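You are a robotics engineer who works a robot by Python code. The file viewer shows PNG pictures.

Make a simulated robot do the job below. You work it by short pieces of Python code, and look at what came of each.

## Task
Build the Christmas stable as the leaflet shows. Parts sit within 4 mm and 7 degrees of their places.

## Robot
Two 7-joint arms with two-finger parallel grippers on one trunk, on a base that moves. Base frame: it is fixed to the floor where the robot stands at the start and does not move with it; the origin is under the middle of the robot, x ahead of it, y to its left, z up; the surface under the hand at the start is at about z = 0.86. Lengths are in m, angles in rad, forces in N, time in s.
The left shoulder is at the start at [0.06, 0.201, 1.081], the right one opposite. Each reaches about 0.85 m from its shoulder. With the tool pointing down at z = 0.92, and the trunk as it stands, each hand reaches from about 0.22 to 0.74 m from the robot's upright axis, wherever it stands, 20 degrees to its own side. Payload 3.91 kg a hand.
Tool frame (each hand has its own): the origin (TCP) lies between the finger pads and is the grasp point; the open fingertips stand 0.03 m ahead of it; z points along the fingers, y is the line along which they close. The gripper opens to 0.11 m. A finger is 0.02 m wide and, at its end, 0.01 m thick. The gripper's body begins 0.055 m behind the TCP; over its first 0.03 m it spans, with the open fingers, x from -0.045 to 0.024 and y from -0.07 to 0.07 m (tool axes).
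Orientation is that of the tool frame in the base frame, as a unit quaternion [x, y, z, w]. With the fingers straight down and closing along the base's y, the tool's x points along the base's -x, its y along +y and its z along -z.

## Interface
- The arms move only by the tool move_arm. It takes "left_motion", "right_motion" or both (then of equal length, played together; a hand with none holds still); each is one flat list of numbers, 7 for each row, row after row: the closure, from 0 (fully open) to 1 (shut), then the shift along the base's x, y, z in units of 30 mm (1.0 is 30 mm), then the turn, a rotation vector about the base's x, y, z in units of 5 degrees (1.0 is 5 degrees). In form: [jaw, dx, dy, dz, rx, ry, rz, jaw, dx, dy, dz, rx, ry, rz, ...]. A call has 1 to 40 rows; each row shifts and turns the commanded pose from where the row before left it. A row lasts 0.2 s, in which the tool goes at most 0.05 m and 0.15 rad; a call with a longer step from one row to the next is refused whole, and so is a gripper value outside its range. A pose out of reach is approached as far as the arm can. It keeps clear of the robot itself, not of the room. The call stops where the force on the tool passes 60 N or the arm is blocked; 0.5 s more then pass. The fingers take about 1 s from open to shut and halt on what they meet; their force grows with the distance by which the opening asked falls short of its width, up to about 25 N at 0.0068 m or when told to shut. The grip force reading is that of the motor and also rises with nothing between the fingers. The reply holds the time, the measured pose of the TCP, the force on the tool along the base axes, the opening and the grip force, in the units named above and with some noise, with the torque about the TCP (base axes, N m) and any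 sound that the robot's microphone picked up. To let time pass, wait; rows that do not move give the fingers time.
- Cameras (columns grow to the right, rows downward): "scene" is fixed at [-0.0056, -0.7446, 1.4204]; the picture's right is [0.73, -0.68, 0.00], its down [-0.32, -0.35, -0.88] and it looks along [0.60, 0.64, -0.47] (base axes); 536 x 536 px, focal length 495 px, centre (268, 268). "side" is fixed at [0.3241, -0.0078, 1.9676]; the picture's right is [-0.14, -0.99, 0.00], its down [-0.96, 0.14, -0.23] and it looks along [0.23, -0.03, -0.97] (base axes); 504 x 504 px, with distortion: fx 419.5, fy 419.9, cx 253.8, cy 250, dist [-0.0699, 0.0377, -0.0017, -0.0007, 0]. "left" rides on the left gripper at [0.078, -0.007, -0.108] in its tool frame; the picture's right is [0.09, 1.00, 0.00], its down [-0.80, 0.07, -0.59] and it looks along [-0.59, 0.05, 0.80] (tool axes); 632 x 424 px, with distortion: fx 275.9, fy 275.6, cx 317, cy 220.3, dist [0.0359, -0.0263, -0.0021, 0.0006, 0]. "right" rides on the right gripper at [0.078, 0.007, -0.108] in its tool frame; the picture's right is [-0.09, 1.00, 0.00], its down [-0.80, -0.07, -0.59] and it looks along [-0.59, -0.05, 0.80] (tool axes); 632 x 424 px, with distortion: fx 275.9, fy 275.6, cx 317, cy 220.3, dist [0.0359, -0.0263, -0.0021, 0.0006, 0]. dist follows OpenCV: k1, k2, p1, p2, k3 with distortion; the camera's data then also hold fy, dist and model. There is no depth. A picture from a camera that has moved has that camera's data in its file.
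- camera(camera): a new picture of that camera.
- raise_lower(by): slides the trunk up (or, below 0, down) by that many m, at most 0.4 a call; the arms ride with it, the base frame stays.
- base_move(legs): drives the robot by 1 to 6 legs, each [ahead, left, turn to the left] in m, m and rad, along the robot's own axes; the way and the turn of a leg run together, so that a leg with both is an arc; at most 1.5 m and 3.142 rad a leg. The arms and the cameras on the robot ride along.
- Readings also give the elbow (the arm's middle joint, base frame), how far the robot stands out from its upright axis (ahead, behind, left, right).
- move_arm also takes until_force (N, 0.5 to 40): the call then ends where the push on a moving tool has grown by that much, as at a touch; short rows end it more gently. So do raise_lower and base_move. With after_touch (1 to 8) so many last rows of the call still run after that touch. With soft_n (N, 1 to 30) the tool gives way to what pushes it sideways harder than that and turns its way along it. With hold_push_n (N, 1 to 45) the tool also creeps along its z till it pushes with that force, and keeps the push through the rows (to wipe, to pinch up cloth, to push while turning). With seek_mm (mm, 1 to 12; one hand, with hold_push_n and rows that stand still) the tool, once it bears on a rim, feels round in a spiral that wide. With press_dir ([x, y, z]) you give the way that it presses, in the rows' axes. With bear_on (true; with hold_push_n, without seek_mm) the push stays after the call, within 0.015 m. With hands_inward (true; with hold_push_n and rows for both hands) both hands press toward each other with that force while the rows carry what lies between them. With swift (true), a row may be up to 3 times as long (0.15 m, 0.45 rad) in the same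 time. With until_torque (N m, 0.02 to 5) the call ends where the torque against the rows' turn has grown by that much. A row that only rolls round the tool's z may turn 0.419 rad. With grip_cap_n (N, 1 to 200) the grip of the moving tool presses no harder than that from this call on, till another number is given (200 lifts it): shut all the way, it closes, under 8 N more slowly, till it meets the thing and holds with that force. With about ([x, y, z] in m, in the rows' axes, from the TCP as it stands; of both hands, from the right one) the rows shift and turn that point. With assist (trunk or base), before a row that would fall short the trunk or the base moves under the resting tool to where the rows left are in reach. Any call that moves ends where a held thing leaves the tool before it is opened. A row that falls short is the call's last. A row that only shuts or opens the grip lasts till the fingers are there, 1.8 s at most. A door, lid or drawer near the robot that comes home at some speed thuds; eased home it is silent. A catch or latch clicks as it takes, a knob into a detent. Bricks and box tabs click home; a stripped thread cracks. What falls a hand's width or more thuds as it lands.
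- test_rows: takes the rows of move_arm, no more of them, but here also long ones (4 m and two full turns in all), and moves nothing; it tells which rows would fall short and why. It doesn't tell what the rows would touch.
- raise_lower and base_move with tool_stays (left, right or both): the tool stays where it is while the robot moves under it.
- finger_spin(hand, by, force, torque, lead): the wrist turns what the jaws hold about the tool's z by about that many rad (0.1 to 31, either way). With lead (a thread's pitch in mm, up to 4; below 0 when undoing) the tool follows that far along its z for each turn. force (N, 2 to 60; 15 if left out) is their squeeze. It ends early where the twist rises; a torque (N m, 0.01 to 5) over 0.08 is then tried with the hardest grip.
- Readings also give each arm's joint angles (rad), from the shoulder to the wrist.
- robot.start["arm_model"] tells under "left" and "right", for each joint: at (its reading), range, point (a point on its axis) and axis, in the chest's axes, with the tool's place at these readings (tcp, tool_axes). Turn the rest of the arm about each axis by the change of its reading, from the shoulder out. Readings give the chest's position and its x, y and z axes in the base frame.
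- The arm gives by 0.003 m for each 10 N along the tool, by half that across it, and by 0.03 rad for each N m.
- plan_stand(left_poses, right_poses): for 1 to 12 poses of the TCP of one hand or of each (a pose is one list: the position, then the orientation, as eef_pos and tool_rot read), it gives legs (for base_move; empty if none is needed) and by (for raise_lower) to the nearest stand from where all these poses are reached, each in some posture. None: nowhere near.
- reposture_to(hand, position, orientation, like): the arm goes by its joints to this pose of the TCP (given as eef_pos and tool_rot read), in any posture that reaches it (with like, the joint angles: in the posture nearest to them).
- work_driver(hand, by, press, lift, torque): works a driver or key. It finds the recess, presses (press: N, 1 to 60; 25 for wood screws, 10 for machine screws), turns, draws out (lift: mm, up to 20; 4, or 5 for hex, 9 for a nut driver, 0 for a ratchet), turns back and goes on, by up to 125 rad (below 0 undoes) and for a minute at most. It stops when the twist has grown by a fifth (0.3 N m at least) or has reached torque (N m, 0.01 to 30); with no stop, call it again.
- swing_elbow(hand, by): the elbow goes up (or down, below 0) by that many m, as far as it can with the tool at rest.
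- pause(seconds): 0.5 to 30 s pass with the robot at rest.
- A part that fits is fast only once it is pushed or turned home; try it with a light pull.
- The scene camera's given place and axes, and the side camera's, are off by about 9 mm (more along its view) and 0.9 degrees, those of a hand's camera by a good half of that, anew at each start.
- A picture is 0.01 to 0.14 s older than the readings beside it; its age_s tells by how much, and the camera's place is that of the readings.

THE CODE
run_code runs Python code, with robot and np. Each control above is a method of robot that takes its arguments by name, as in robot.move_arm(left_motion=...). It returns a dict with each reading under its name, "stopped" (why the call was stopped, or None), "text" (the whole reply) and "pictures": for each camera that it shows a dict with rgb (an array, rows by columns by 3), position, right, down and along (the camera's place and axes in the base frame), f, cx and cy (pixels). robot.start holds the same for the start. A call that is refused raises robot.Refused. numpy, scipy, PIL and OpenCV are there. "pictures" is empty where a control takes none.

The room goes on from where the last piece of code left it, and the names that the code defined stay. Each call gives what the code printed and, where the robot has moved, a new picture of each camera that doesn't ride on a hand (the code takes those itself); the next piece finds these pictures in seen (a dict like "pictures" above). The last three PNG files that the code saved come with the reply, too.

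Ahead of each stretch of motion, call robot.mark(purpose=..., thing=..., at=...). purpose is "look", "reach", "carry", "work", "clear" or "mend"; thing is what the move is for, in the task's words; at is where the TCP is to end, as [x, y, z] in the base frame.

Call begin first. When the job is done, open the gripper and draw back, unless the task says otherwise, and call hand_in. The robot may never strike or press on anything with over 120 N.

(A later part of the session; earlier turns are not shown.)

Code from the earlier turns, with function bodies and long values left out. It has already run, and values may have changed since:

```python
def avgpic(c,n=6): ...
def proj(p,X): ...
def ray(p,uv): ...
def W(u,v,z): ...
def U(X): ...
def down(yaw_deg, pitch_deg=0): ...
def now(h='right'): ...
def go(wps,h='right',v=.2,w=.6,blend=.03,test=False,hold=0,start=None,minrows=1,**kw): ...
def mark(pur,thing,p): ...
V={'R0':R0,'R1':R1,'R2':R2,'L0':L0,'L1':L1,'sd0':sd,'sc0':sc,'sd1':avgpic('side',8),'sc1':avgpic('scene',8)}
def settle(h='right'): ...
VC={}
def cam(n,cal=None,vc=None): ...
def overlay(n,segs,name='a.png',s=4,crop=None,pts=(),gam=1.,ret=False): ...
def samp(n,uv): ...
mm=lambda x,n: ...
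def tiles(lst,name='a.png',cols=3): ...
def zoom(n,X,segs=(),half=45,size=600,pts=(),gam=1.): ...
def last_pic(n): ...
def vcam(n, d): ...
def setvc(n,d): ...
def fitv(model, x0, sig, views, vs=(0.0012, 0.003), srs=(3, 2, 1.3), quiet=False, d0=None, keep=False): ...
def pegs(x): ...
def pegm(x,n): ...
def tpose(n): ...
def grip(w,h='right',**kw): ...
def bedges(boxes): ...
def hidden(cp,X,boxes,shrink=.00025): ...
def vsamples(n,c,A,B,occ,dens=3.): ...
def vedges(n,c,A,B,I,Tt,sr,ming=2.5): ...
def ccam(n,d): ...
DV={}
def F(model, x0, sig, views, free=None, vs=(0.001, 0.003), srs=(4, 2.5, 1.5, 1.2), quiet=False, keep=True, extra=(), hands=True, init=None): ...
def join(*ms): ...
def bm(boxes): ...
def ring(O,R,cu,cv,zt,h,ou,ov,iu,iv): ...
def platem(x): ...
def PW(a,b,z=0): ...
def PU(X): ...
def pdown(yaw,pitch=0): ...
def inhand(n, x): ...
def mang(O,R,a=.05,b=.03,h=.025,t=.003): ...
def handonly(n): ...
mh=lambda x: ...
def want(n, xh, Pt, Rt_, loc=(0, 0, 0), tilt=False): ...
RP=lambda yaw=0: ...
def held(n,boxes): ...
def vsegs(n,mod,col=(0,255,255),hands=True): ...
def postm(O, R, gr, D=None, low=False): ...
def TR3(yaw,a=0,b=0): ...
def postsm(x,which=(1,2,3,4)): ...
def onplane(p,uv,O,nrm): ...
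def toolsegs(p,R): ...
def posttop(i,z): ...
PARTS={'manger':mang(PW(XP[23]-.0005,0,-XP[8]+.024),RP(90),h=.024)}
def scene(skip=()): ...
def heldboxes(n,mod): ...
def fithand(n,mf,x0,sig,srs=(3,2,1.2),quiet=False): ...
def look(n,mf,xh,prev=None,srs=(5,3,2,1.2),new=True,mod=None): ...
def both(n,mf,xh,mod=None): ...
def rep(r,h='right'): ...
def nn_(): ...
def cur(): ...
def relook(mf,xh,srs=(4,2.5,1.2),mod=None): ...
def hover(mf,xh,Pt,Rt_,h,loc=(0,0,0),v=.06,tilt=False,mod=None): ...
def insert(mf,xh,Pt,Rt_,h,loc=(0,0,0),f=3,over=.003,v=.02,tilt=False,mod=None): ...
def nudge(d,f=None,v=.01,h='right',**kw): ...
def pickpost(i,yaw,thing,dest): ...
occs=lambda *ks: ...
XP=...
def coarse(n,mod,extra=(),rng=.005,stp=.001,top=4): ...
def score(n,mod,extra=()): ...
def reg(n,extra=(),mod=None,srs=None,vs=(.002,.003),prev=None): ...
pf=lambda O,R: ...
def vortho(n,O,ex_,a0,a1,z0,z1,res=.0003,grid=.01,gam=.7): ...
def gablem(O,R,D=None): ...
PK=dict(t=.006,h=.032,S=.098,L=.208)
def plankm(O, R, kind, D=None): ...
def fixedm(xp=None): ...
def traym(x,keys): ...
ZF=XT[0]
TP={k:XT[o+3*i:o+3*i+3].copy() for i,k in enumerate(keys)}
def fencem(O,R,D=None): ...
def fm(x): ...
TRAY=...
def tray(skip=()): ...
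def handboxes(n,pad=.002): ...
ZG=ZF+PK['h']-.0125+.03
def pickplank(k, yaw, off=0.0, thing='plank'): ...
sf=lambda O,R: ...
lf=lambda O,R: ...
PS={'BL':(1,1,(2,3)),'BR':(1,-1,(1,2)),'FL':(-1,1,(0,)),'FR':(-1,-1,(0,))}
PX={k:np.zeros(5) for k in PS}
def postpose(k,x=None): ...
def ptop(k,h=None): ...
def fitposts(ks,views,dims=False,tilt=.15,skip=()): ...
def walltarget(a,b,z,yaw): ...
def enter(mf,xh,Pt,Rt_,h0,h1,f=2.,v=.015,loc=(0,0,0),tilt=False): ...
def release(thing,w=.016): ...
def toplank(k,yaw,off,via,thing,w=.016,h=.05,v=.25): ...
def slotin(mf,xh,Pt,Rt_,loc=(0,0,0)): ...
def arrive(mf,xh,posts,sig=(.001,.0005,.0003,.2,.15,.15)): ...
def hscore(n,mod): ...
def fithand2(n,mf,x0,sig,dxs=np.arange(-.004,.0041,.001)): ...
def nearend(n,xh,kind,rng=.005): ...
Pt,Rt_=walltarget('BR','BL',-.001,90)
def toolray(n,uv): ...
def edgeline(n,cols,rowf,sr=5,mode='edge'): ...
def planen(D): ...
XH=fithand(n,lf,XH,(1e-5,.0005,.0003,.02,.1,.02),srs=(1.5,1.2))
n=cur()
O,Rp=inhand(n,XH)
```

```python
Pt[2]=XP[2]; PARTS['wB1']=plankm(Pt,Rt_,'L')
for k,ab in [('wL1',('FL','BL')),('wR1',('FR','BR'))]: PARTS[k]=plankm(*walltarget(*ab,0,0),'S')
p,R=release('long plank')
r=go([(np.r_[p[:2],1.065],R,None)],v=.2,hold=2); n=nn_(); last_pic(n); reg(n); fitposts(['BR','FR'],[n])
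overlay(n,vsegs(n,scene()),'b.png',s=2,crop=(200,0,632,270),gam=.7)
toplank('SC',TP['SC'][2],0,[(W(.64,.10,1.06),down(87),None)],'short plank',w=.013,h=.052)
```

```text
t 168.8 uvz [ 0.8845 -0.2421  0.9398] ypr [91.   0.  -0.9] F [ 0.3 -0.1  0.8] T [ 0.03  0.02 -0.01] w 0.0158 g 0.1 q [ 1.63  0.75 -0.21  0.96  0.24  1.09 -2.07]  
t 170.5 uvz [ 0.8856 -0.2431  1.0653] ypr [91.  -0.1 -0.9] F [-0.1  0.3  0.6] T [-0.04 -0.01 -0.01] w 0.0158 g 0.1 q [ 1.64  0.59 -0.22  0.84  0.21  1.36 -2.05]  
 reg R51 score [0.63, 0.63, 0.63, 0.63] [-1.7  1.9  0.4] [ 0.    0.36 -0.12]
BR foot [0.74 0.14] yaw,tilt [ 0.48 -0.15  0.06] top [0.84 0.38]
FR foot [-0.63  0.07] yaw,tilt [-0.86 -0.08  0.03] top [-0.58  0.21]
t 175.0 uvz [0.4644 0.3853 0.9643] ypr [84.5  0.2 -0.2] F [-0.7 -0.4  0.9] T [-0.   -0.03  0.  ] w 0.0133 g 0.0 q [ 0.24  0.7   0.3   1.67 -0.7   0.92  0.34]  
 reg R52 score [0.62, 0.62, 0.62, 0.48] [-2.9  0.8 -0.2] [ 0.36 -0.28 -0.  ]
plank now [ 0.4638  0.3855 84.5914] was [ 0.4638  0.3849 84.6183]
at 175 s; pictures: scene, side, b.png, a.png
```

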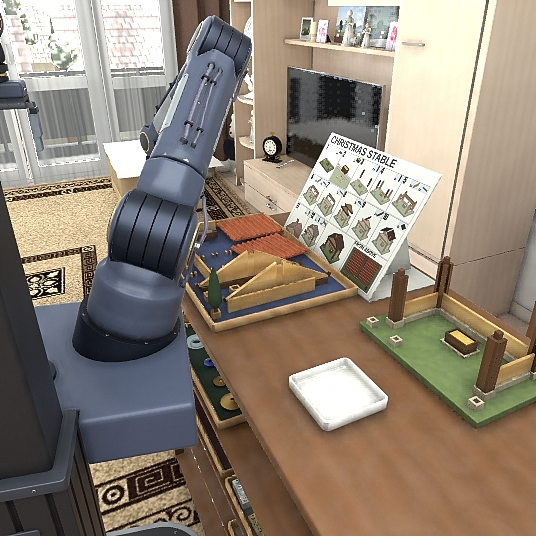

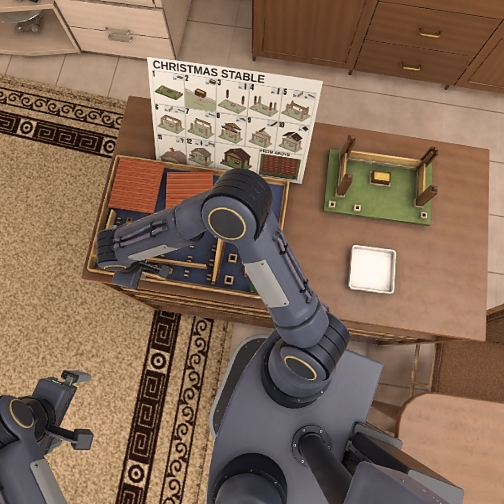

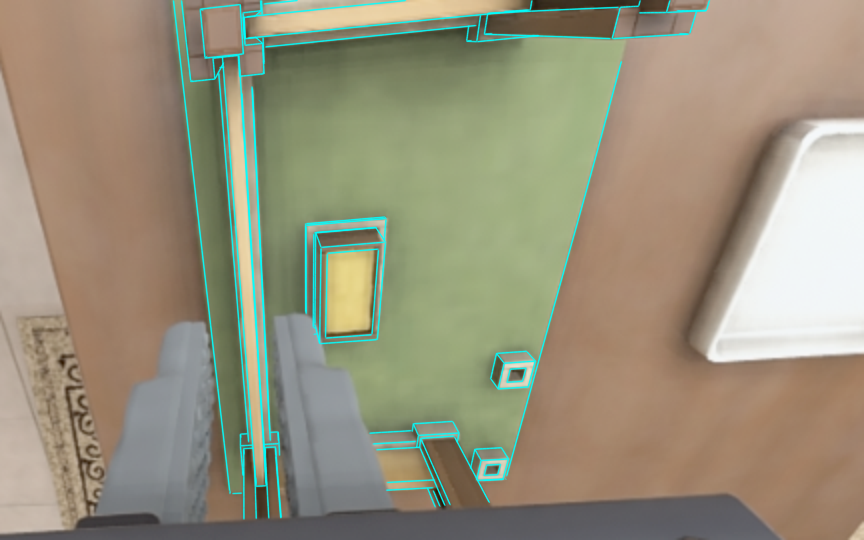

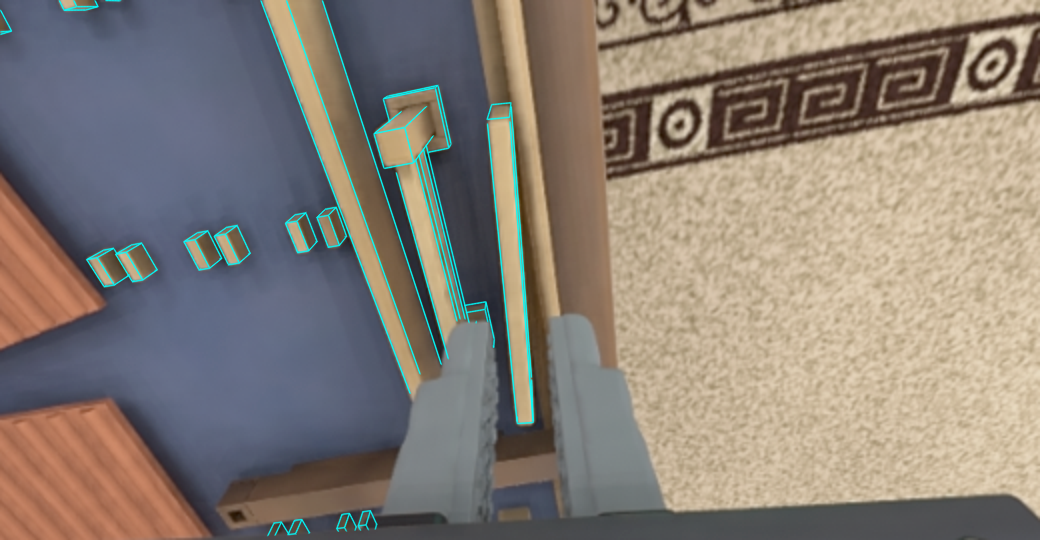

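```python
def rimedge(n,v,rng=(.43,.47)):
    us=np.arange(*rng,.0002); pr=np.mean([samp(n,proj(cam(n),np.array([W(u,v+dv,.88) for u in us]))) for dv in(-.004,0,.004)],0); g=np.linalg.norm(pr[6:]-pr[:-6],axis=1)
    print(n,U(cam(n)['position']),[(float(round(us[3+j],4)),float(round(g[j]))) for j in range(1,len(g)-1) if g[j]>g[j-1] and g[j]>=g[j+1] and g[j]>6])
rimedge('R52',.32); rimedge('R39',.29); rimedge('R18',.225); rimedge('R27',.28); rimedge('L1',.29);rimedge('R1',.29)
```

```text
R52 [0.4502 0.3159 1.0649] [(0.4312, 12.0), (0.4426, 7.0), (0.4456, 6.0), (0.4476, 8.0), (0.4492, 93.0), (0.4552, 53.0), (0.4574, 14.0), (0.459, 15.0), (0.4616, 44.0)]
R39 [0.5128 0.2299 1.0639] [(0.439, 26.0), (0.4418, 28.0), (0.4444, 26.0), (0.446, 7.0), (0.4478, 13.0), (0.4504, 14.0), (0.453, 13.0), (0.457, 7.0), (0.4606, 11.0), (0.4632, 12.0), (0.4666, 51.0)]
R18 [0.6074 0.2403 1.1375] [(0.434, 8.0), (0.4374, 16.0), (0.4426, 14.0), (0.4442, 18.0), (0.4496, 50.0), (0.4546, 25.0), (0.4578, 13.0), (0.4652, 12.0)]
R27 [0.4121 0.1757 1.1369] [(0.4376, 7.0), (0.4388, 7.0), (0.444, 9.0), (0.4448, 9.0), (0.447, 64.0), (0.4548, 49.0), (0.457, 13.0), (0.4598, 34.0), (0.4642, 6.0)]
L1 [0.147  0.3082 1.3178] [(0.4328, 7.0), (0.4368, 26.0), (0.441, 7.0), (0.4488, 7.0), (0.4548, 41.0)]
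R1 [0.4978 0.2029 1.3444] [(0.4308, 27.0), (0.4456, 8.0), (0.4492, 47.0), (0.455, 27.0), (0.4602, 12.0), (0.464, 23.0)]
at 175 s; pictures: none, as the robot has not moved
```

```python
def pickplank(k,yaw,off=0.,dz=0.):
    R=down(yaw); pg=W(*TP[k][:2],ZG+dz)+off*R[:,0]
    r=go([(pg+[0,0,.035],R,None),(pg,R,None)],v=.05,start=tpose(cur()),blend=.008); assert not r['stopped'] and np.linalg.norm(r['right_wrist_force'])<3
    r=grip(0.); assert .003<r['right_gripper_width']<.008
    m=TRAY.pop(k); n=nn_(); last_pic(n); held(n,heldboxes(n,m)); reg(n,mod=tray())
    p,R=tpose(n); O=W(*TP[k][:2],ZF); x0=np.r_[R.T@(O-p),-.12,0,.23]; x0[1]=.0002
    x0[4]=np.degrees(np.arctan2(-R[2,0],-R[2,2])); print('expected',x0)
    return now()[0],nearend(n,x0,k[0])
def arrive(mf,xh,posts,kind):
    n=nn_(); last_pic(n); xh=nearend(n,xh,kind,.003); xh=fithand(n,mf,xh,(1e-5,.0005,.0003,.05,.1,.04),srs=(1.5,1.2),quiet=True); print(xh); look(n,mf,xh,new=False); fitposts(posts,[n]); return xh
p,XH=pickplank('SC',TP['SC'][2],.003,.0005)
Pt=PW(0,XP[5],.0315); mark('carry','short plank',Pt+[0,0,.049])
r=go([(p+[0,0,.06],None,None),(p+W(.03,-.02,.14),down(78),None),(W(.70,.04,1.08),down(20),None),(W(.81,-.075,1.08),pdown(0),None),(PW(0,XP[5],.174),pdown(0),None)],v=.25,w=.7,blend=.03,hold=2)
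XH=arrive(sf,XH,['FL'],'S')
Pt,Rt_=walltarget('FL','BL',.0315,0); _=want(cur(),XH,Pt,Rt_)
overlay(cur(),both(cur(),sf,XH),'a.png',s=6,crop=(260,0,370,110),gam=.7)
```

```text
t 176.8 uvz [0.4653 0.3808 0.9139] ypr [84.6 -0.2  0.1] F [0.8 1.2 0.7] T [0.02 0.01 0.01] w 0.0133 g 0.1 q [ 0.25  0.79  0.24  1.68 -0.76  0.81  0.37]  
t 177.6 uvz [0.4657 0.3808 0.9141] ypr [84.6 -0.3  0.1] F [0.1 0.6 0.5] T [ 0.01 -0.01 -0.01] w 0.0051 g 25.0 q [ 0.25  0.79  0.24  1.68 -0.75  0.81  0.37]  
 reg R53 score [0.62, 0.62, 0.62, 0.62] [-2.1  1.6 -0.4] [ 0.2  -0.49 -0.09]
expected [-0.0025  0.0002  0.05   -0.12   -0.0305  0.23  ]
 end peaks [(0.65, 19.6), (3.3, 7.7), (4.15, 8.7)] x -0.00315
t 181.8 uvz [ 0.8261 -0.0932  1.0626] ypr [1.1 0.2 0. ] F [0.2 0.5 0.4] T [-0.02 -0.01 -0.02] w 0.005 g 25.2 q [ 1.24  0.3  -0.29  1.38  0.07  1.12 -0.19]  
 end peaks [(-1.4, 22.3), (-0.1, 8.4)] x -0.00175
[-0.0018  0.0002  0.0499 -0.1261 -0.0256  0.2337]
 reg R54 score [0.57, 0.57, 0.57, 0.57] [-0.9 -0.7 -0.5] [-0.35  0.25  0.05]
FL foot [0.11 0.26] yaw,tilt [ 0.08 -0.06  0.05] top [0.19 0.37]
part off by [ 0.8 -2.2 90. ] rot [-0.25 -0.    0.1 ]
at 182 s; pictures: scene, side, a.png
```

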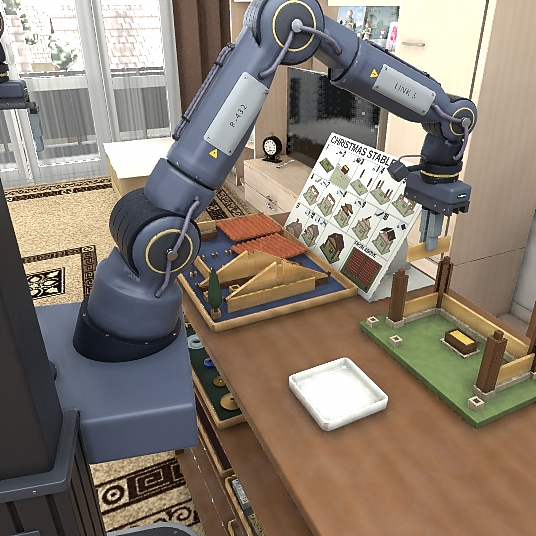

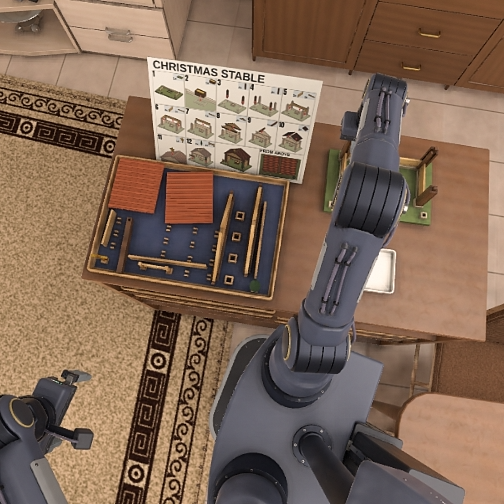

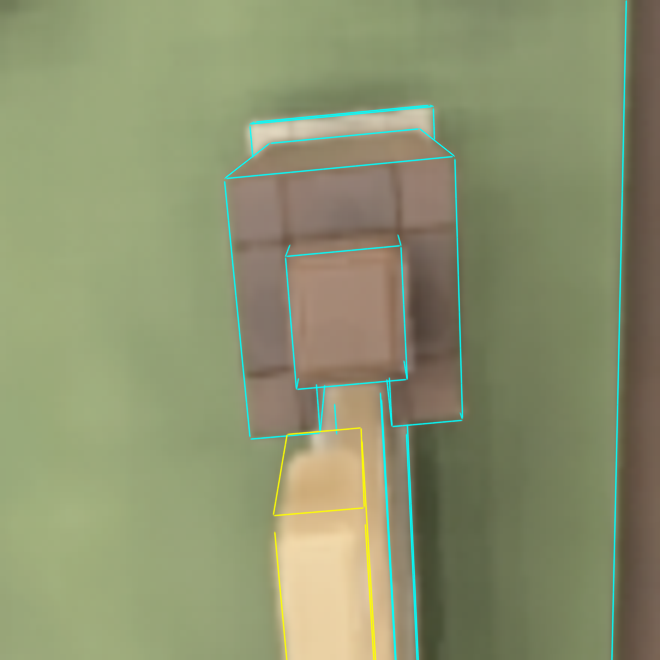

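```python
XH[0]=-.0031
def arrive(mf,xh,posts,kind):
    n=nn_(); last_pic(n); nearend(n,xh,kind,.003); xh=fithand(n,mf,xh,(1e-5,.0005,.0003,.05,.1,.04),srs=(1.5,1.2),quiet=True); print(xh); look(n,mf,xh,new=False); fitposts(posts,[n]); return xh
ok=slotin(sf,XH,Pt,Rt_)
```

```text
part off by [ 2.2 -2.2 90. ] rot [-0.25 -0.    0.1 ]
t 183.3 uvz [ 0.8249 -0.0912  1.0539] ypr [ 1.2 -0.1  0.7] F [ 0.1 -0.3  0.1] T [-0.    0.01  0.01] w 0.005 g 25.3 q [ 1.24  0.31 -0.29  1.39  0.08  1.1  -0.19]  
 reg R55 score [0.56, 0.56, 0.56, 0.56] [-1.4  0.4 -0.8] [-0.43  0.16 -0.05]
part off by [ 0.5  1.3 81.1] rot [0.35 0.28 0.09]
part off by [ 0.5  1.3 81.1] rot [0.35 0.28 0.09]
t 186.4 uvz [ 0.823  -0.0916  1.0209] ypr [ 1.1 -0.2  0.7] F [0.5 0.1 0. ] T [0.03 0.02 0.01] w 0.005 g 25.4 q [ 1.25  0.36 -0.28  1.43  0.1   1.02 -0.21]  
 reg R56 score [0.55, 0.55, 0.55, 0.55] [-1.3 -0.9 -0.7] [-0.48  0.14  0.08]
part off by [-1.4 -0.3 48.1] rot [0.35 0.31 0.1 ]
part off by [-1.4 -0.3 48.1] rot [0.35 0.31 0.1 ]
t 189.8 uvz [ 0.8239 -0.0918  0.972 ] ypr [0.7 0.1 0.3] F [ 0.9 -0.7  0.5] T [ 0.01  0.04 -0.03] w 0.005 g 25.1 q [ 1.26  0.45 -0.28  1.46  0.13  0.9  -0.22] STOP stopped in row 13 (right hand): the force on the tool changed by as much as 
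 reg R57 score [0.54, 0.54, 0.54, 0.54] [-0.1 -0.  -0.6] [-0.22  0.26  0.06]
part off by [ 0.9  0.1 -0.7] rot [ 0.2   0.12 -0.36]
at 190 s; pictures: scene, side
```

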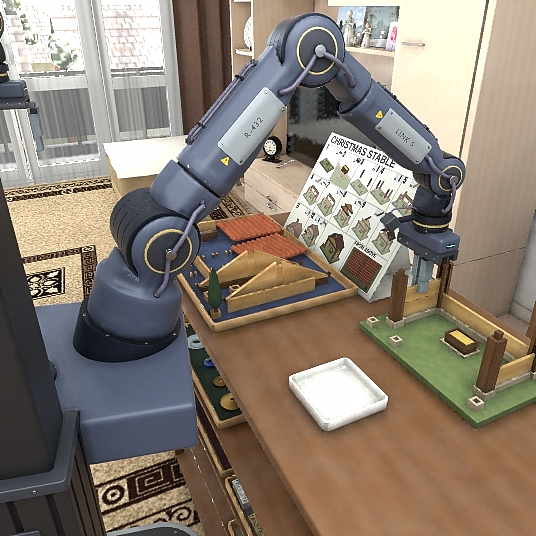

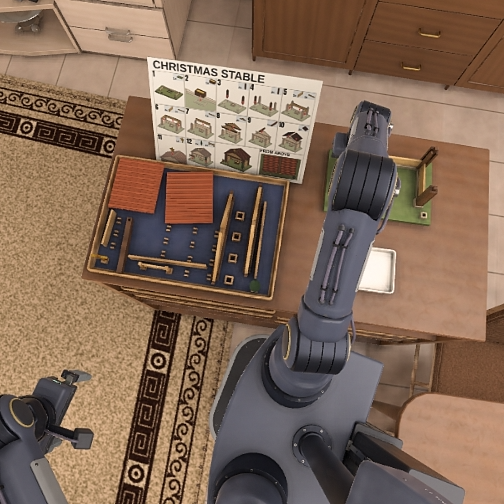

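```python
PARTS['wL2']=plankm(Pt,Rt_,'S')
p,R=release('short plank')
toplank('SD',TP['SD'][2],0,[(np.r_[p[:2],1.065],R,None),(W(.70,.08,1.06),down(0),None)],'short plank',w=.015)
overlay(cur(),vsegs(cur(),tray()),'a.png',s=3,crop=(0,0,632,280),gam=.7)
```

```text
t 190.7 uvz [ 0.8237 -0.0915  0.972 ] ypr [0.7 0.  0.3] F [-0.3 -0.5 -0.3] T [-0.02 -0.03 -0.03] w 0.0158 g 0.0 q [ 1.26  0.45 -0.28  1.46  0.13  0.9  -0.22]  
t 194.9 uvz [0.5739 0.5217 0.961 ] ypr [-2.5 -0.   0. ] F [-0.   0.1 -0.2] T [-0.02  0.    0.01] w 0.0158 g 0.0 q [ 0.16  1.09  0.04  0.78 -0.4   1.25  1.38]  
 reg R58 score [0.53, 0.53, 0.53, 0.53] [0.1 1.6 0.2] [ 0.05 -0.07 -0.07]
plank now [ 0.5738  0.5202 -2.7941] was [ 0.5737  0.5203 -2.9909]
at 195 s; pictures: scene, side, a.png
```

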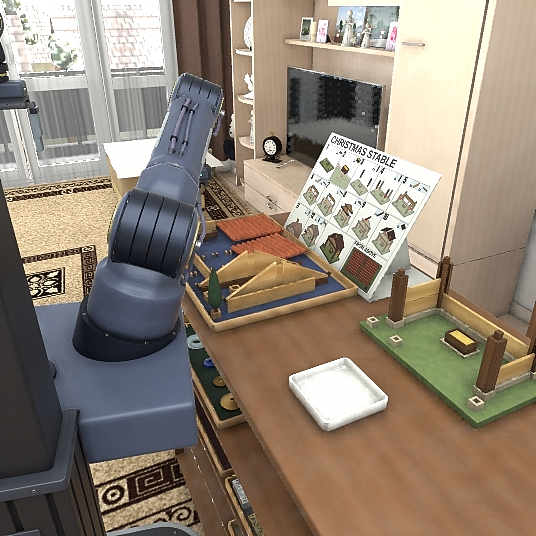

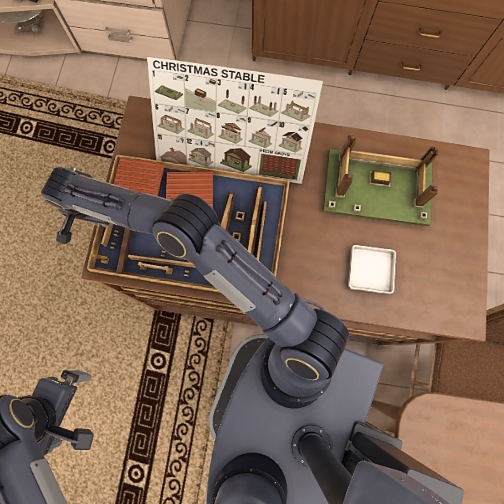

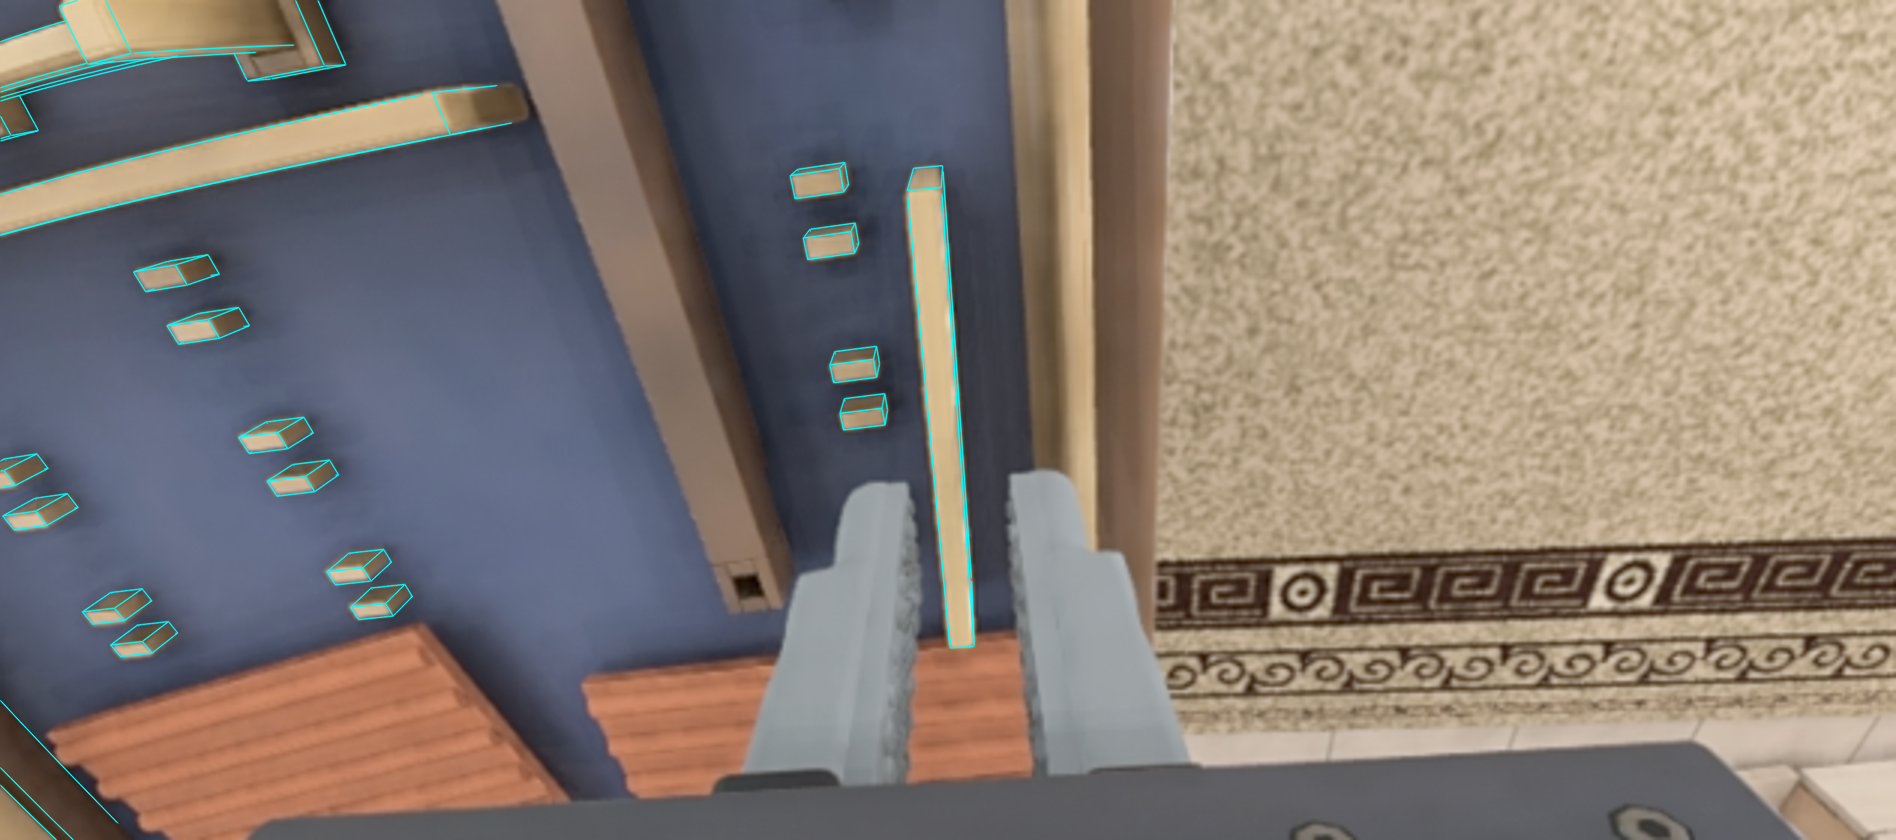

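```python
p,XH=pickplank('SD',-2.9,0)
Pt=PW(0,-XP[5],.0315); mark('carry','short plank',Pt+[0,0,.049])
r=go([(p+[0,0,.06],None,None),(p+W(.01,-.06,.135),None,None),(W(.68,-.02,1.085),down(0),None),(W(.81,-.28,1.085),pdown(0),None),(PW(0,-XP[5],.174),pdown(0),None)],v=.25,blend=.04,hold=2)
XH=arrive(sf,XH,['FR'],'S')
Pt,Rt_=walltarget('FR','BR',.0315,0); _=want(cur(),XH,Pt,Rt_)
overlay(cur(),both(cur(),sf,XH),'a.png',s=6,crop=(260,0,370,110),gam=.7)
```

```text
t 196.7 uvz [0.5731 0.5174 0.913 ] ypr [-3.1 -0.   0.1] F [ 0.3 -0.4 -0.2] T [-0.02 -0.02  0.01] w 0.0158 g 0.1 q [ 0.18  1.14  0.02  0.82 -0.4   1.15  1.39]  
t 197.5 uvz [0.5734 0.5173 0.9129] ypr [-3.1 -0.   0. ] F [-0.1 -0.6  1. ] T [0.01 0.   0.01] w 0.005 g 24.8 q [ 0.18  1.14  0.02  0.81 -0.4   1.15  1.39]  
 reg R59 score [0.58, 0.58, 0.58, 0.58] [0.1 1.3 0.7] [-0.01 -0.23  0.16]
expected [ 0.      0.0002  0.0499 -0.12    0.1801  0.23  ]
 end peaks [(-0.25, 24.7)] x 0.00029
t 202.7 uvz [ 0.8292 -0.3124  1.0639] ypr [ 1.  -0.4  0.1] F [-0.   0.4  0.3] T [ 0.03  0.02 -0.03] w 0.0049 g 24.9 q [ 1.6   0.59 -0.64  0.96  0.52  1.38 -0.78]  
 end peaks [(-1.75, 18.8), (-0.45, 35.1)] x 0.00074
[ 0.0003  0.0002  0.0498 -0.1226  0.2481  0.2216]
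 reg R60 score [0.6, 0.6, 0.6, 0.6] [-1.6 -0.7  1. ] [-0.18 -0.05 -0.11]
FR foot [ 0.08 -0.01] yaw,tilt [ 0.65 -0.1   0.1 ] top [0.25 0.17]
part off by [-2.6 -1.7 93. ] rot [-0.    0.63 -0.35]
at 203 s; pictures: scene, side, a.png
```

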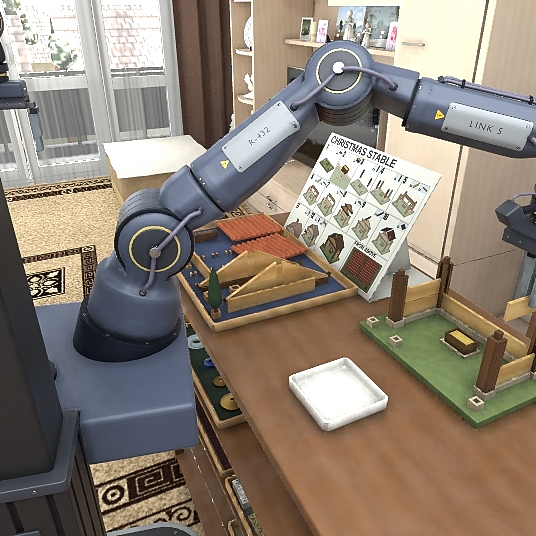

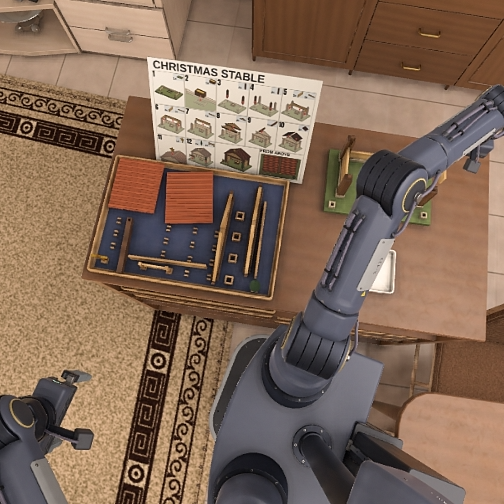

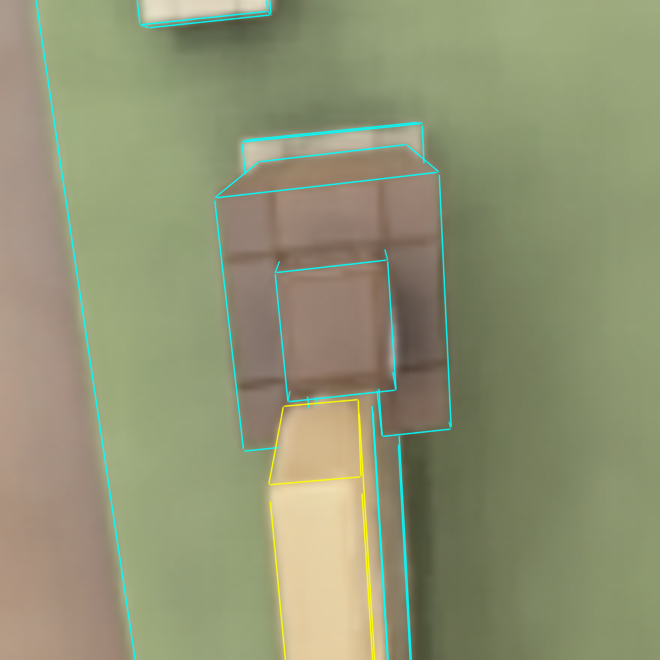

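```python
XH[0]=.0005
ok=slotin(sf,XH,Pt,Rt_)
```

```text
part off by [-2.8 -1.7 93. ] rot [-0.    0.63 -0.35]
t 204.2 uvz [ 0.832  -0.3107  1.0509] ypr [0.9 0.6 0. ] F [ 0.3  0.1 -0.2] T [-0.    0.01  0.01] w 0.0049 g 24.8 q [ 1.59  0.6  -0.63  1.    0.53  1.33 -0.79]  
 reg R61 score [0.61, 0.61, 0.61, 0.61] [-1.8  0.3  0.1] [-0.09 -0.05 -0.01]
part off by [ 0.7  0.9 79. ] rot [ 0.04 -0.37 -0.34]
part off by [ 0.7  0.9 79. ] rot [ 0.04 -0.37 -0.34]
t 207.3 uvz [ 0.8306 -0.311   1.0211] ypr [ 1.4  0.4 -0. ] F [-0.7 -0.4  0.2] T [0.   0.02 0.  ] w 0.0049 g 25.1 q [ 1.59  0.63 -0.62  1.03  0.54  1.26 -0.81]  
 reg R62 score [0.58, 0.58, 0.58, 0.58] [-1.4 -0.6  0.4] [-0.31 -0.04 -0.04]
part off by [-0.5 -0.5 49.5] rot [-0.19 -0.24  0.14]
part off by [-0.5 -0.5 49.5] rot [-0.19 -0.24  0.14]
t 210.8 uvz [ 0.8306 -0.3111  0.9701] ypr [ 1.4  0.5 -0. ] F [ 0.9 -0.9  0.6] T [ 0.02  0.06 -0.01] w 0.0049 g 24.9 q [ 1.6   0.71 -0.59  1.07  0.57  1.16 -0.83] STOP stopped in row 14 (right hand): the force on the tool changed by as much as 
 reg R63 score [0.5, 0.5, 0.5, 0.37] [-0.2 -0.7  0.8] [-0.25  0.17 -0.06]
part off by [ 0.6 -0.6 -1. ] rot [-0.16 -0.11  0.11]
at 211 s; pictures: scene, side
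```

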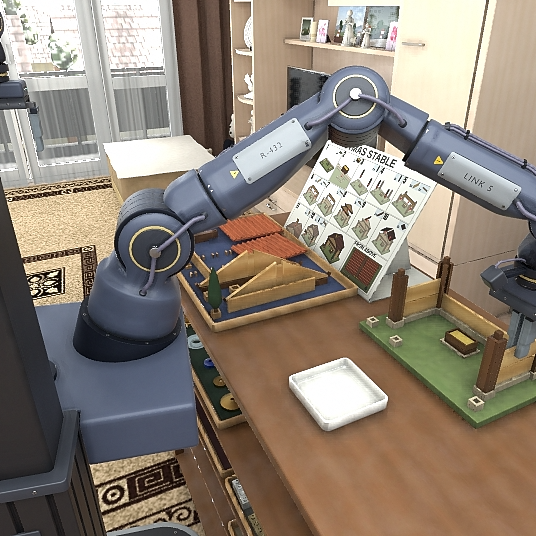

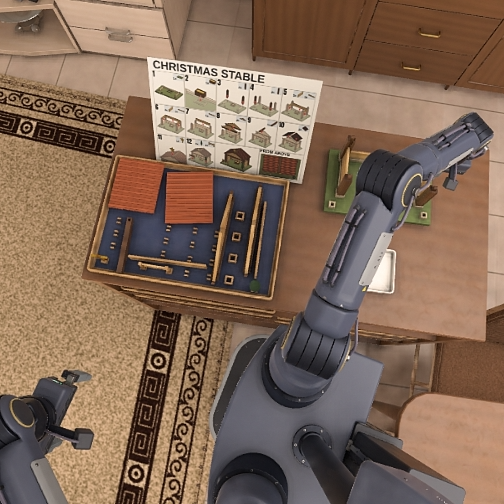

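```python
PK['h']=.0311
for k,ab,z,kd,yw in [('wL1',('FL','BL'),0,'S',0),('wR1',('FR','BR'),0,'S',0),('wL2',('FL','BL'),.0311,'S',0),('wR2',('FR','BR'),.0311,'S',0),('wB1',('BR','BL'),0,'L',90)]: PARTS[k]=plankm(*walltarget(*ab,z,yw),kd)
p,R=release('short plank')
toplank('LB',TP['LB'][2],.058,[(np.r_[p[:2],1.065],R,None),(W(.64,-.02,1.06),down(1),None)],'long plank',w=.0125,h=.06)
```

```text
t 211.5 uvz [ 0.8329 -0.3099  0.971 ] ypr [ 1.4  0.4 -0. ] F [-0.3 -0.5  1. ] T [ 0.04  0.01 -0.01] w 0.016 g 0.1 q [ 1.59  0.71 -0.59  1.07  0.57  1.16 -0.83]  
t 215.8 uvz [0.5461 0.1043 0.9735] ypr [1.2 0.2 0.4] F [-0.1 -0.8  0.1] T [ 0.02  0.02 -0.01] w 0.013 g 0.0 q [ 0.69  0.07  0.02  2.36 -0.54  0.55  1.1 ]  
 reg R64 score [0.59, 0.59, 0.59, 0.59] [-0.2 -1.5 -1. ] [-0.    0.13 -0.06]
plank now [0.6047 0.1057 0.8989] was [0.6046 0.1058 0.9816]
at 216 s; pictures: scene, side, a.png
```

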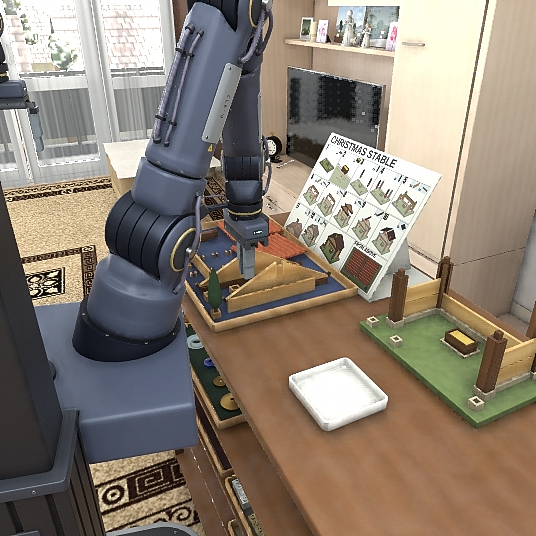

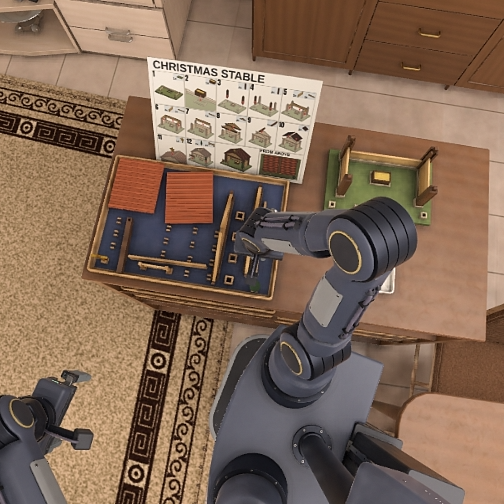

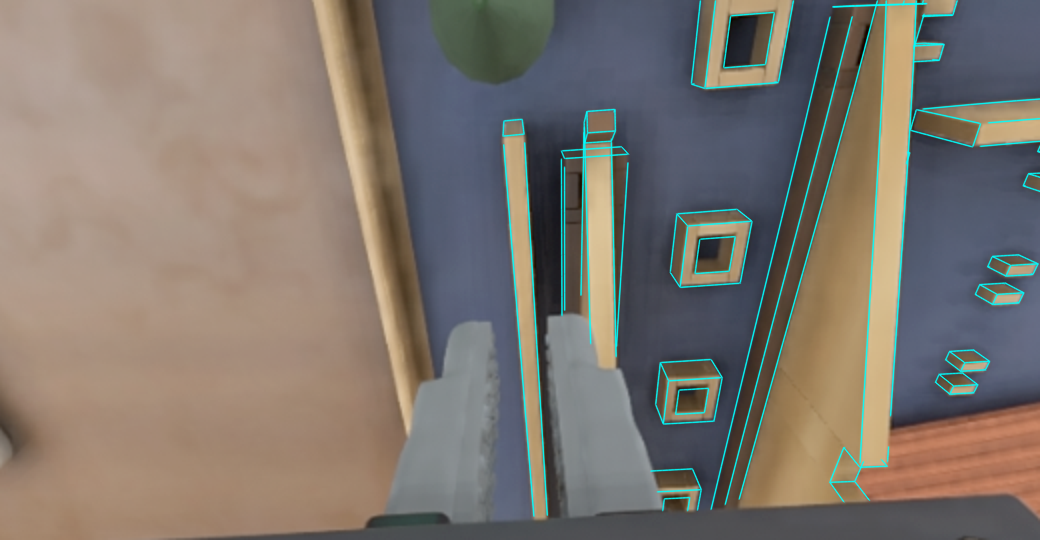

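```python
p,XH=pickplank('LB',.95,.058)
Pt=PW(XP[4],0,.0311); pt=PW(XP[4],-.058,0); mark('carry','long plank',pt+[0,0,.08])
r=go([(p+[0,0,.06],None,None),(p+W(.012,-.005,.15),None,None),(W(.74,-.18,1.085),down(50),None),(pt+[0,0,.19],pdown(90),None),(pt+[0,0,.174],pdown(90),None)],v=.22,w=.6,blend=.03,hold=2)
XH=arrive(lf,XH,['BR'],'L')
Pt,Rt_=walltarget('BR','BL',.0311,90); _=want(cur(),XH,Pt,Rt_)
V['sc5']=avgpic('scene'); n=cur(); O,Rp=inhand(n,XH)
tiles([overlay(n,both(n,lf,XH),s=6,crop=(260,10,367,103),gam=.7,ret=True),zoom('sc5',ptop('BL',.115),vsegs('sc5',join(scene(),lf(O,Rp))),(24,21),640)],'a.png',2)
```

```text
t 218.0 uvz [0.5459 0.1041 0.9127] ypr [ 0.5 -0.3 -0.2] F [-1.  -0.   0.4] T [-0.01 -0.   -0.02] w 0.013 g 0.1 q [ 0.66  0.31 -0.08  2.36 -0.81  0.33  1.36]  
t 218.7 uvz [0.5464 0.1057 0.9116] ypr [ 0.5  0.1 -0.5] F [-0.  -0.5 -0.4] T [0.04 0.   0.03] w 0.005 g 25.1 q [ 0.64  0.31 -0.09  2.36 -0.83  0.33  1.39]  
 reg R65 score [0.45, 0.45, 0.45, 0.43] [-0.7 -0.7 -0.5] [-0.09 -0.    0.02]
expected [-0.0588  0.0002  0.0475 -0.12    0.0958  0.23  ]
 end peaks [(-0.05, 15.1), (1.35, 4.8)] x -0.05878
t 223.9 uvz [ 0.8828 -0.259   1.0657] ypr [91.  -0.1  0.5] F [0.3 0.4 0.1] T [-0.01 -0.    0.01] w 0.0049 g 24.8 q [ 1.51  0.66 -0.62  0.79  0.5   1.45 -2.18]  
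 end peaks [(-2.4, 8.3), (0.05, 21.0)] x -0.05883
[-0.0588  0.      0.0473 -0.1155  0.172   0.2471]
 reg R66 score [0.51, 0.51, 0.51, 0.51] [-2.2  1.7 -0.6] [0.06 0.37 0.02]
BR foot [ 0.71 -0.  ] yaw,tilt [0.5  0.01 0.06] top [ 0.81 -0.01]
part off by [-3.9  2.2 96. ] rot [-0.15  0.99 -0.29]
at 224 s; pictures: scene, side, a.png
```

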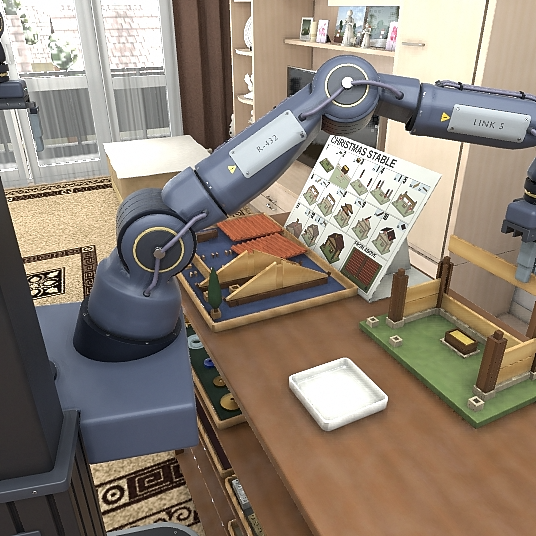

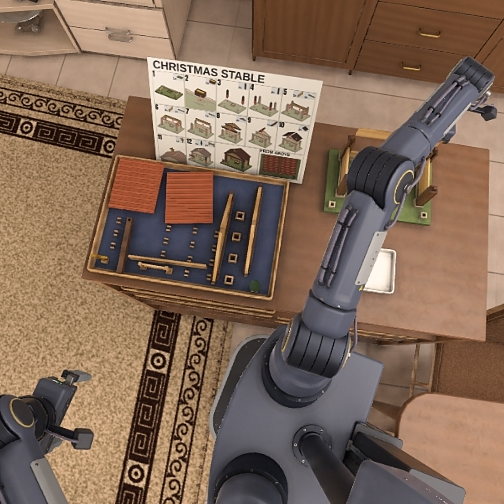

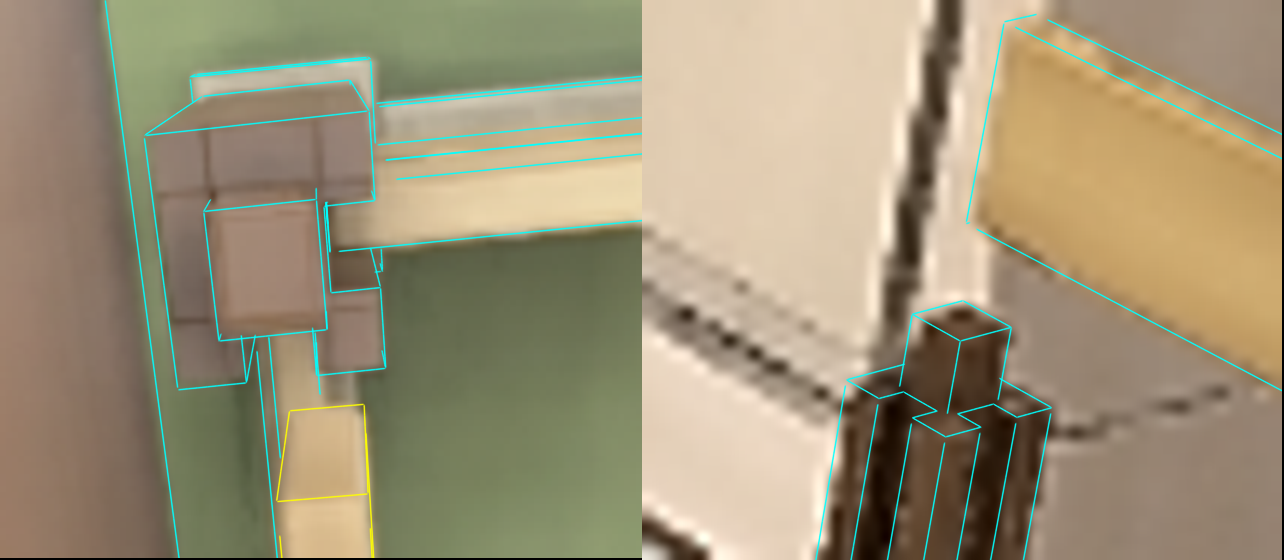

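```python
def enderr(n,xh,Pt,Rt_,L_):
    O,R=inhand(n,xh); e=[Rt_.T@(O+s*L_/2*R[:,0]-(Pt+s*L_/2*Rt_[:,0])) for s in(-1,1)]; print('  ends (along,across,z) near',(e[0]*1e3).round(1),'far',(e[1]*1e3).round(1)); return np.array(e)
def slotin2(mf,xh,Pt,Rt_,L_):
    z0=PU(Pt)[2]
    hover(mf,xh,Pt,Rt_,.114-z0,tilt=True,v=.03); e=enderr(cur(),xh,Pt,Rt_,L_)
    for zz in(.1105,.102,.0995):
        if np.abs(e[:,:2]).max()<.0004: break
        r=enter(mf,xh,Pt,Rt_,.111-z0,zz-z0); e=enderr(cur(),xh,Pt,Rt_,L_)
        if r['stopped']: print('CAUGHT high'); return False
    r=enter(mf,xh,Pt,Rt_,.110-z0,.08-z0); enderr(cur(),xh,Pt,Rt_,L_)
    if r['stopped']: print('CAUGHT'); return False
    r=enter(mf,xh,Pt,Rt_,.074-z0,-.004,f=4,v=.025); return True
ok=slotin2(lf,XH,Pt,Rt_,PK['L'])
```

```text
part off by [-3.9  2.2 96. ] rot [-0.15  0.99 -0.29]
t 225.4 uvz [ 0.8854 -0.262   1.0528] ypr [91.6  0.2 -0.8] F [-0.3  0.5 -0.1] T [ 0.05 -0.02  0.02] w 0.0049 g 25.2 q [ 1.52  0.68 -0.61  0.8   0.51  1.41 -2.2 ]  
 reg R67 score [0.5, 0.5, 0.5, 0.5] [-1.   1.9  0.3] [ 0.17  0.34 -0.07]
part off by [ 0.5 -0.3 84.5] rot [ 0.19 -0.31  0.25]
  ends (along,across,z) near [-0.3 -0.9 84.1] far [-0.3 -0.  84.8]
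part off by [ 0.5 -0.3 84.5] rot [ 0.19 -0.31  0.25]
t 226.9 uvz [ 0.8838 -0.2616  1.0469] ypr [91.   0.1 -0.6] F [-0.4 -0.4 -0.5] T [-0.02 -0.01 -0.01] w 0.0049 g 24.6 q [ 1.52  0.68 -0.61  0.82  0.51  1.39 -2.19]  
 reg R68 score [0.5, 0.5, 0.5, 0.5] [-0.6  1.5  0.1] [ 0.21  0.28 -0.03]
part off by [-0.3 -0.4 78.2] rot [ 0.12 -0.21 -0.28]
  ends (along,across,z) near [-0.4  0.8 78. ] far [-0.4 -0.2 78.5]
part off by [-0.3 -0.4 78.2] rot [ 0.12 -0.21 -0.28]
t 228.3 uvz [ 0.8871 -0.2599  1.0395] ypr [91.5  0.1 -0.5] F [ 0.3  0.4 -0.2] T [-0.05  0.04  0.01] w 0.0049 g 24.7 q [ 1.52  0.69 -0.6   0.82  0.51  1.38 -2.2 ]  
 reg R69 score [0.5, 0.5, 0.5, 0.5] [-2.5  0.8  0. ] [ 0.11  0.34 -0.01]
part off by [ 0.5  0.6 70.8] rot [ 0.06 -0.09  0.24]
  ends (along,across,z) near [ 0.6 -0.9 70.7] far [ 0.6 -0.1 70.9]
part off by [ 0.5  0.6 70.8] rot [ 0.06 -0.09  0.24]
t 229.3 uvz [ 0.8865 -0.2604  1.038 ] ypr [91.1  0.  -0.5] F [-0.2 -0.1 -0.6] T [-0.04 -0.03  0.01] w 0.0049 g 25.2 q [ 1.52  0.69 -0.6   0.83  0.51  1.38 -2.19]  
 reg R70 score [0.49, 0.49, 0.49, 0.49] [-2.7  0.5  0.5] [ 0.16  0.36 -0.13]
part off by [ 0.2 -0.3 69.6] rot [ 0.   -0.01 -0.31]
  ends (along,across,z) near [-0.3  0.4 69.6] far [-0.3 -0.8 69.6]
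part off by [ 0.2 -0.3 69.6] rot [ 0.   -0.01 -0.31]
t 231.5 uvz [ 0.8853 -0.2607  1.0176] ypr [91.6  0.6 -0.8] F [0.6 0.7 1.9] T [0.27 0.01 0.03] w 0.005 g 25.0 q [ 1.52  0.71 -0.59  0.86  0.52  1.32 -2.22]  
 reg R71 score [0.47, 0.47, 0.47, 0.47] [-2.2  1.  -0.5] [0.   0.34 0.01]
part off by [-1.   0.4 48.7] rot [ 0.43 -0.32  0.3 ]
  ends (along,across,z) near [ 0.4  0.4 47.9] far [ 0.4  1.5 49.5]
part off by [-1.   0.4 48.7] rot [ 0.43 -0.32  0.3 ]
t 234.2 uvz [ 0.8859 -0.2607  0.982 ] ypr [91.2  0.2 -0.6] F [-0.6  0.6  0.6] T [-0.04 -0.02 -0.01] w 0.0049 g 25.0 q [ 1.52  0.76 -0.57  0.88  0.53  1.25 -2.21] STOP stopped in row 11 (right hand): the force on the tool changed by as much as 
 reg R72 score [0.38, 0.38, 0.38, 0.38] [-2.3  0.8 -2. ] [0.16 0.18 0.02]
part off by [-0.1 -0.1 11.4] rot [ 0.19 -0.29 -0.1 ]
at 234 s; pictures: scene, side
```

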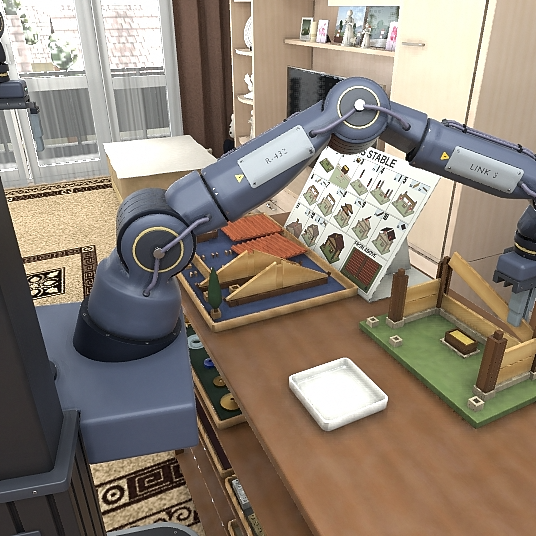

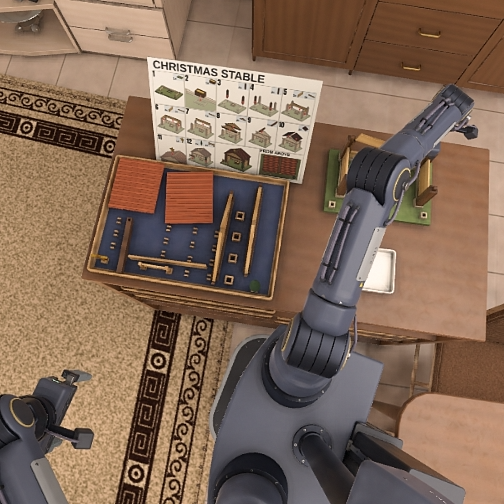

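```python
V['sc6']=avgpic('scene',8); DV['sc6']=DV['sc5'].copy(); VC['sc6']=VC['sc5'].copy(); V['sd6']=avgpic('side',8); VC['sd6']=VC['sd0'].copy(); n=cur()
r=settle(); print(r['text'].split('right_eef')[1][:260])
tiles([overlay('sc6',vsegs('sc6',scene()),s=7,crop=(410,235,536,375),ret=True),overlay(n,vsegs(n,scene()),s=3.5,crop=(200,0,450,280),gam=.7,ret=True)],'a.png',2)
tiles([zoom('sc6',ptop('BL',.096),[],(24,21),640),zoom('sd6',ptop('BL',.096),[],(24,21),640)],'b.png',2)
```

```text
_pos: [0.768, -0.5149, 0.9805]
right_tool_rot: [-0.599, 0.801, -0.002, 0.006]
right_wrist_force: [0.1, 0.3, 0.6]
right_mean force: [-0.28, -0.07, 0.69]
right_wrist_torque: [-0.02, 0.01, -0.01]
right_gripper_width: 0.0049
right_grip_force: 24.9
right_joint angl
at 235 s; pictures: scene, side, a.png, b.png
```

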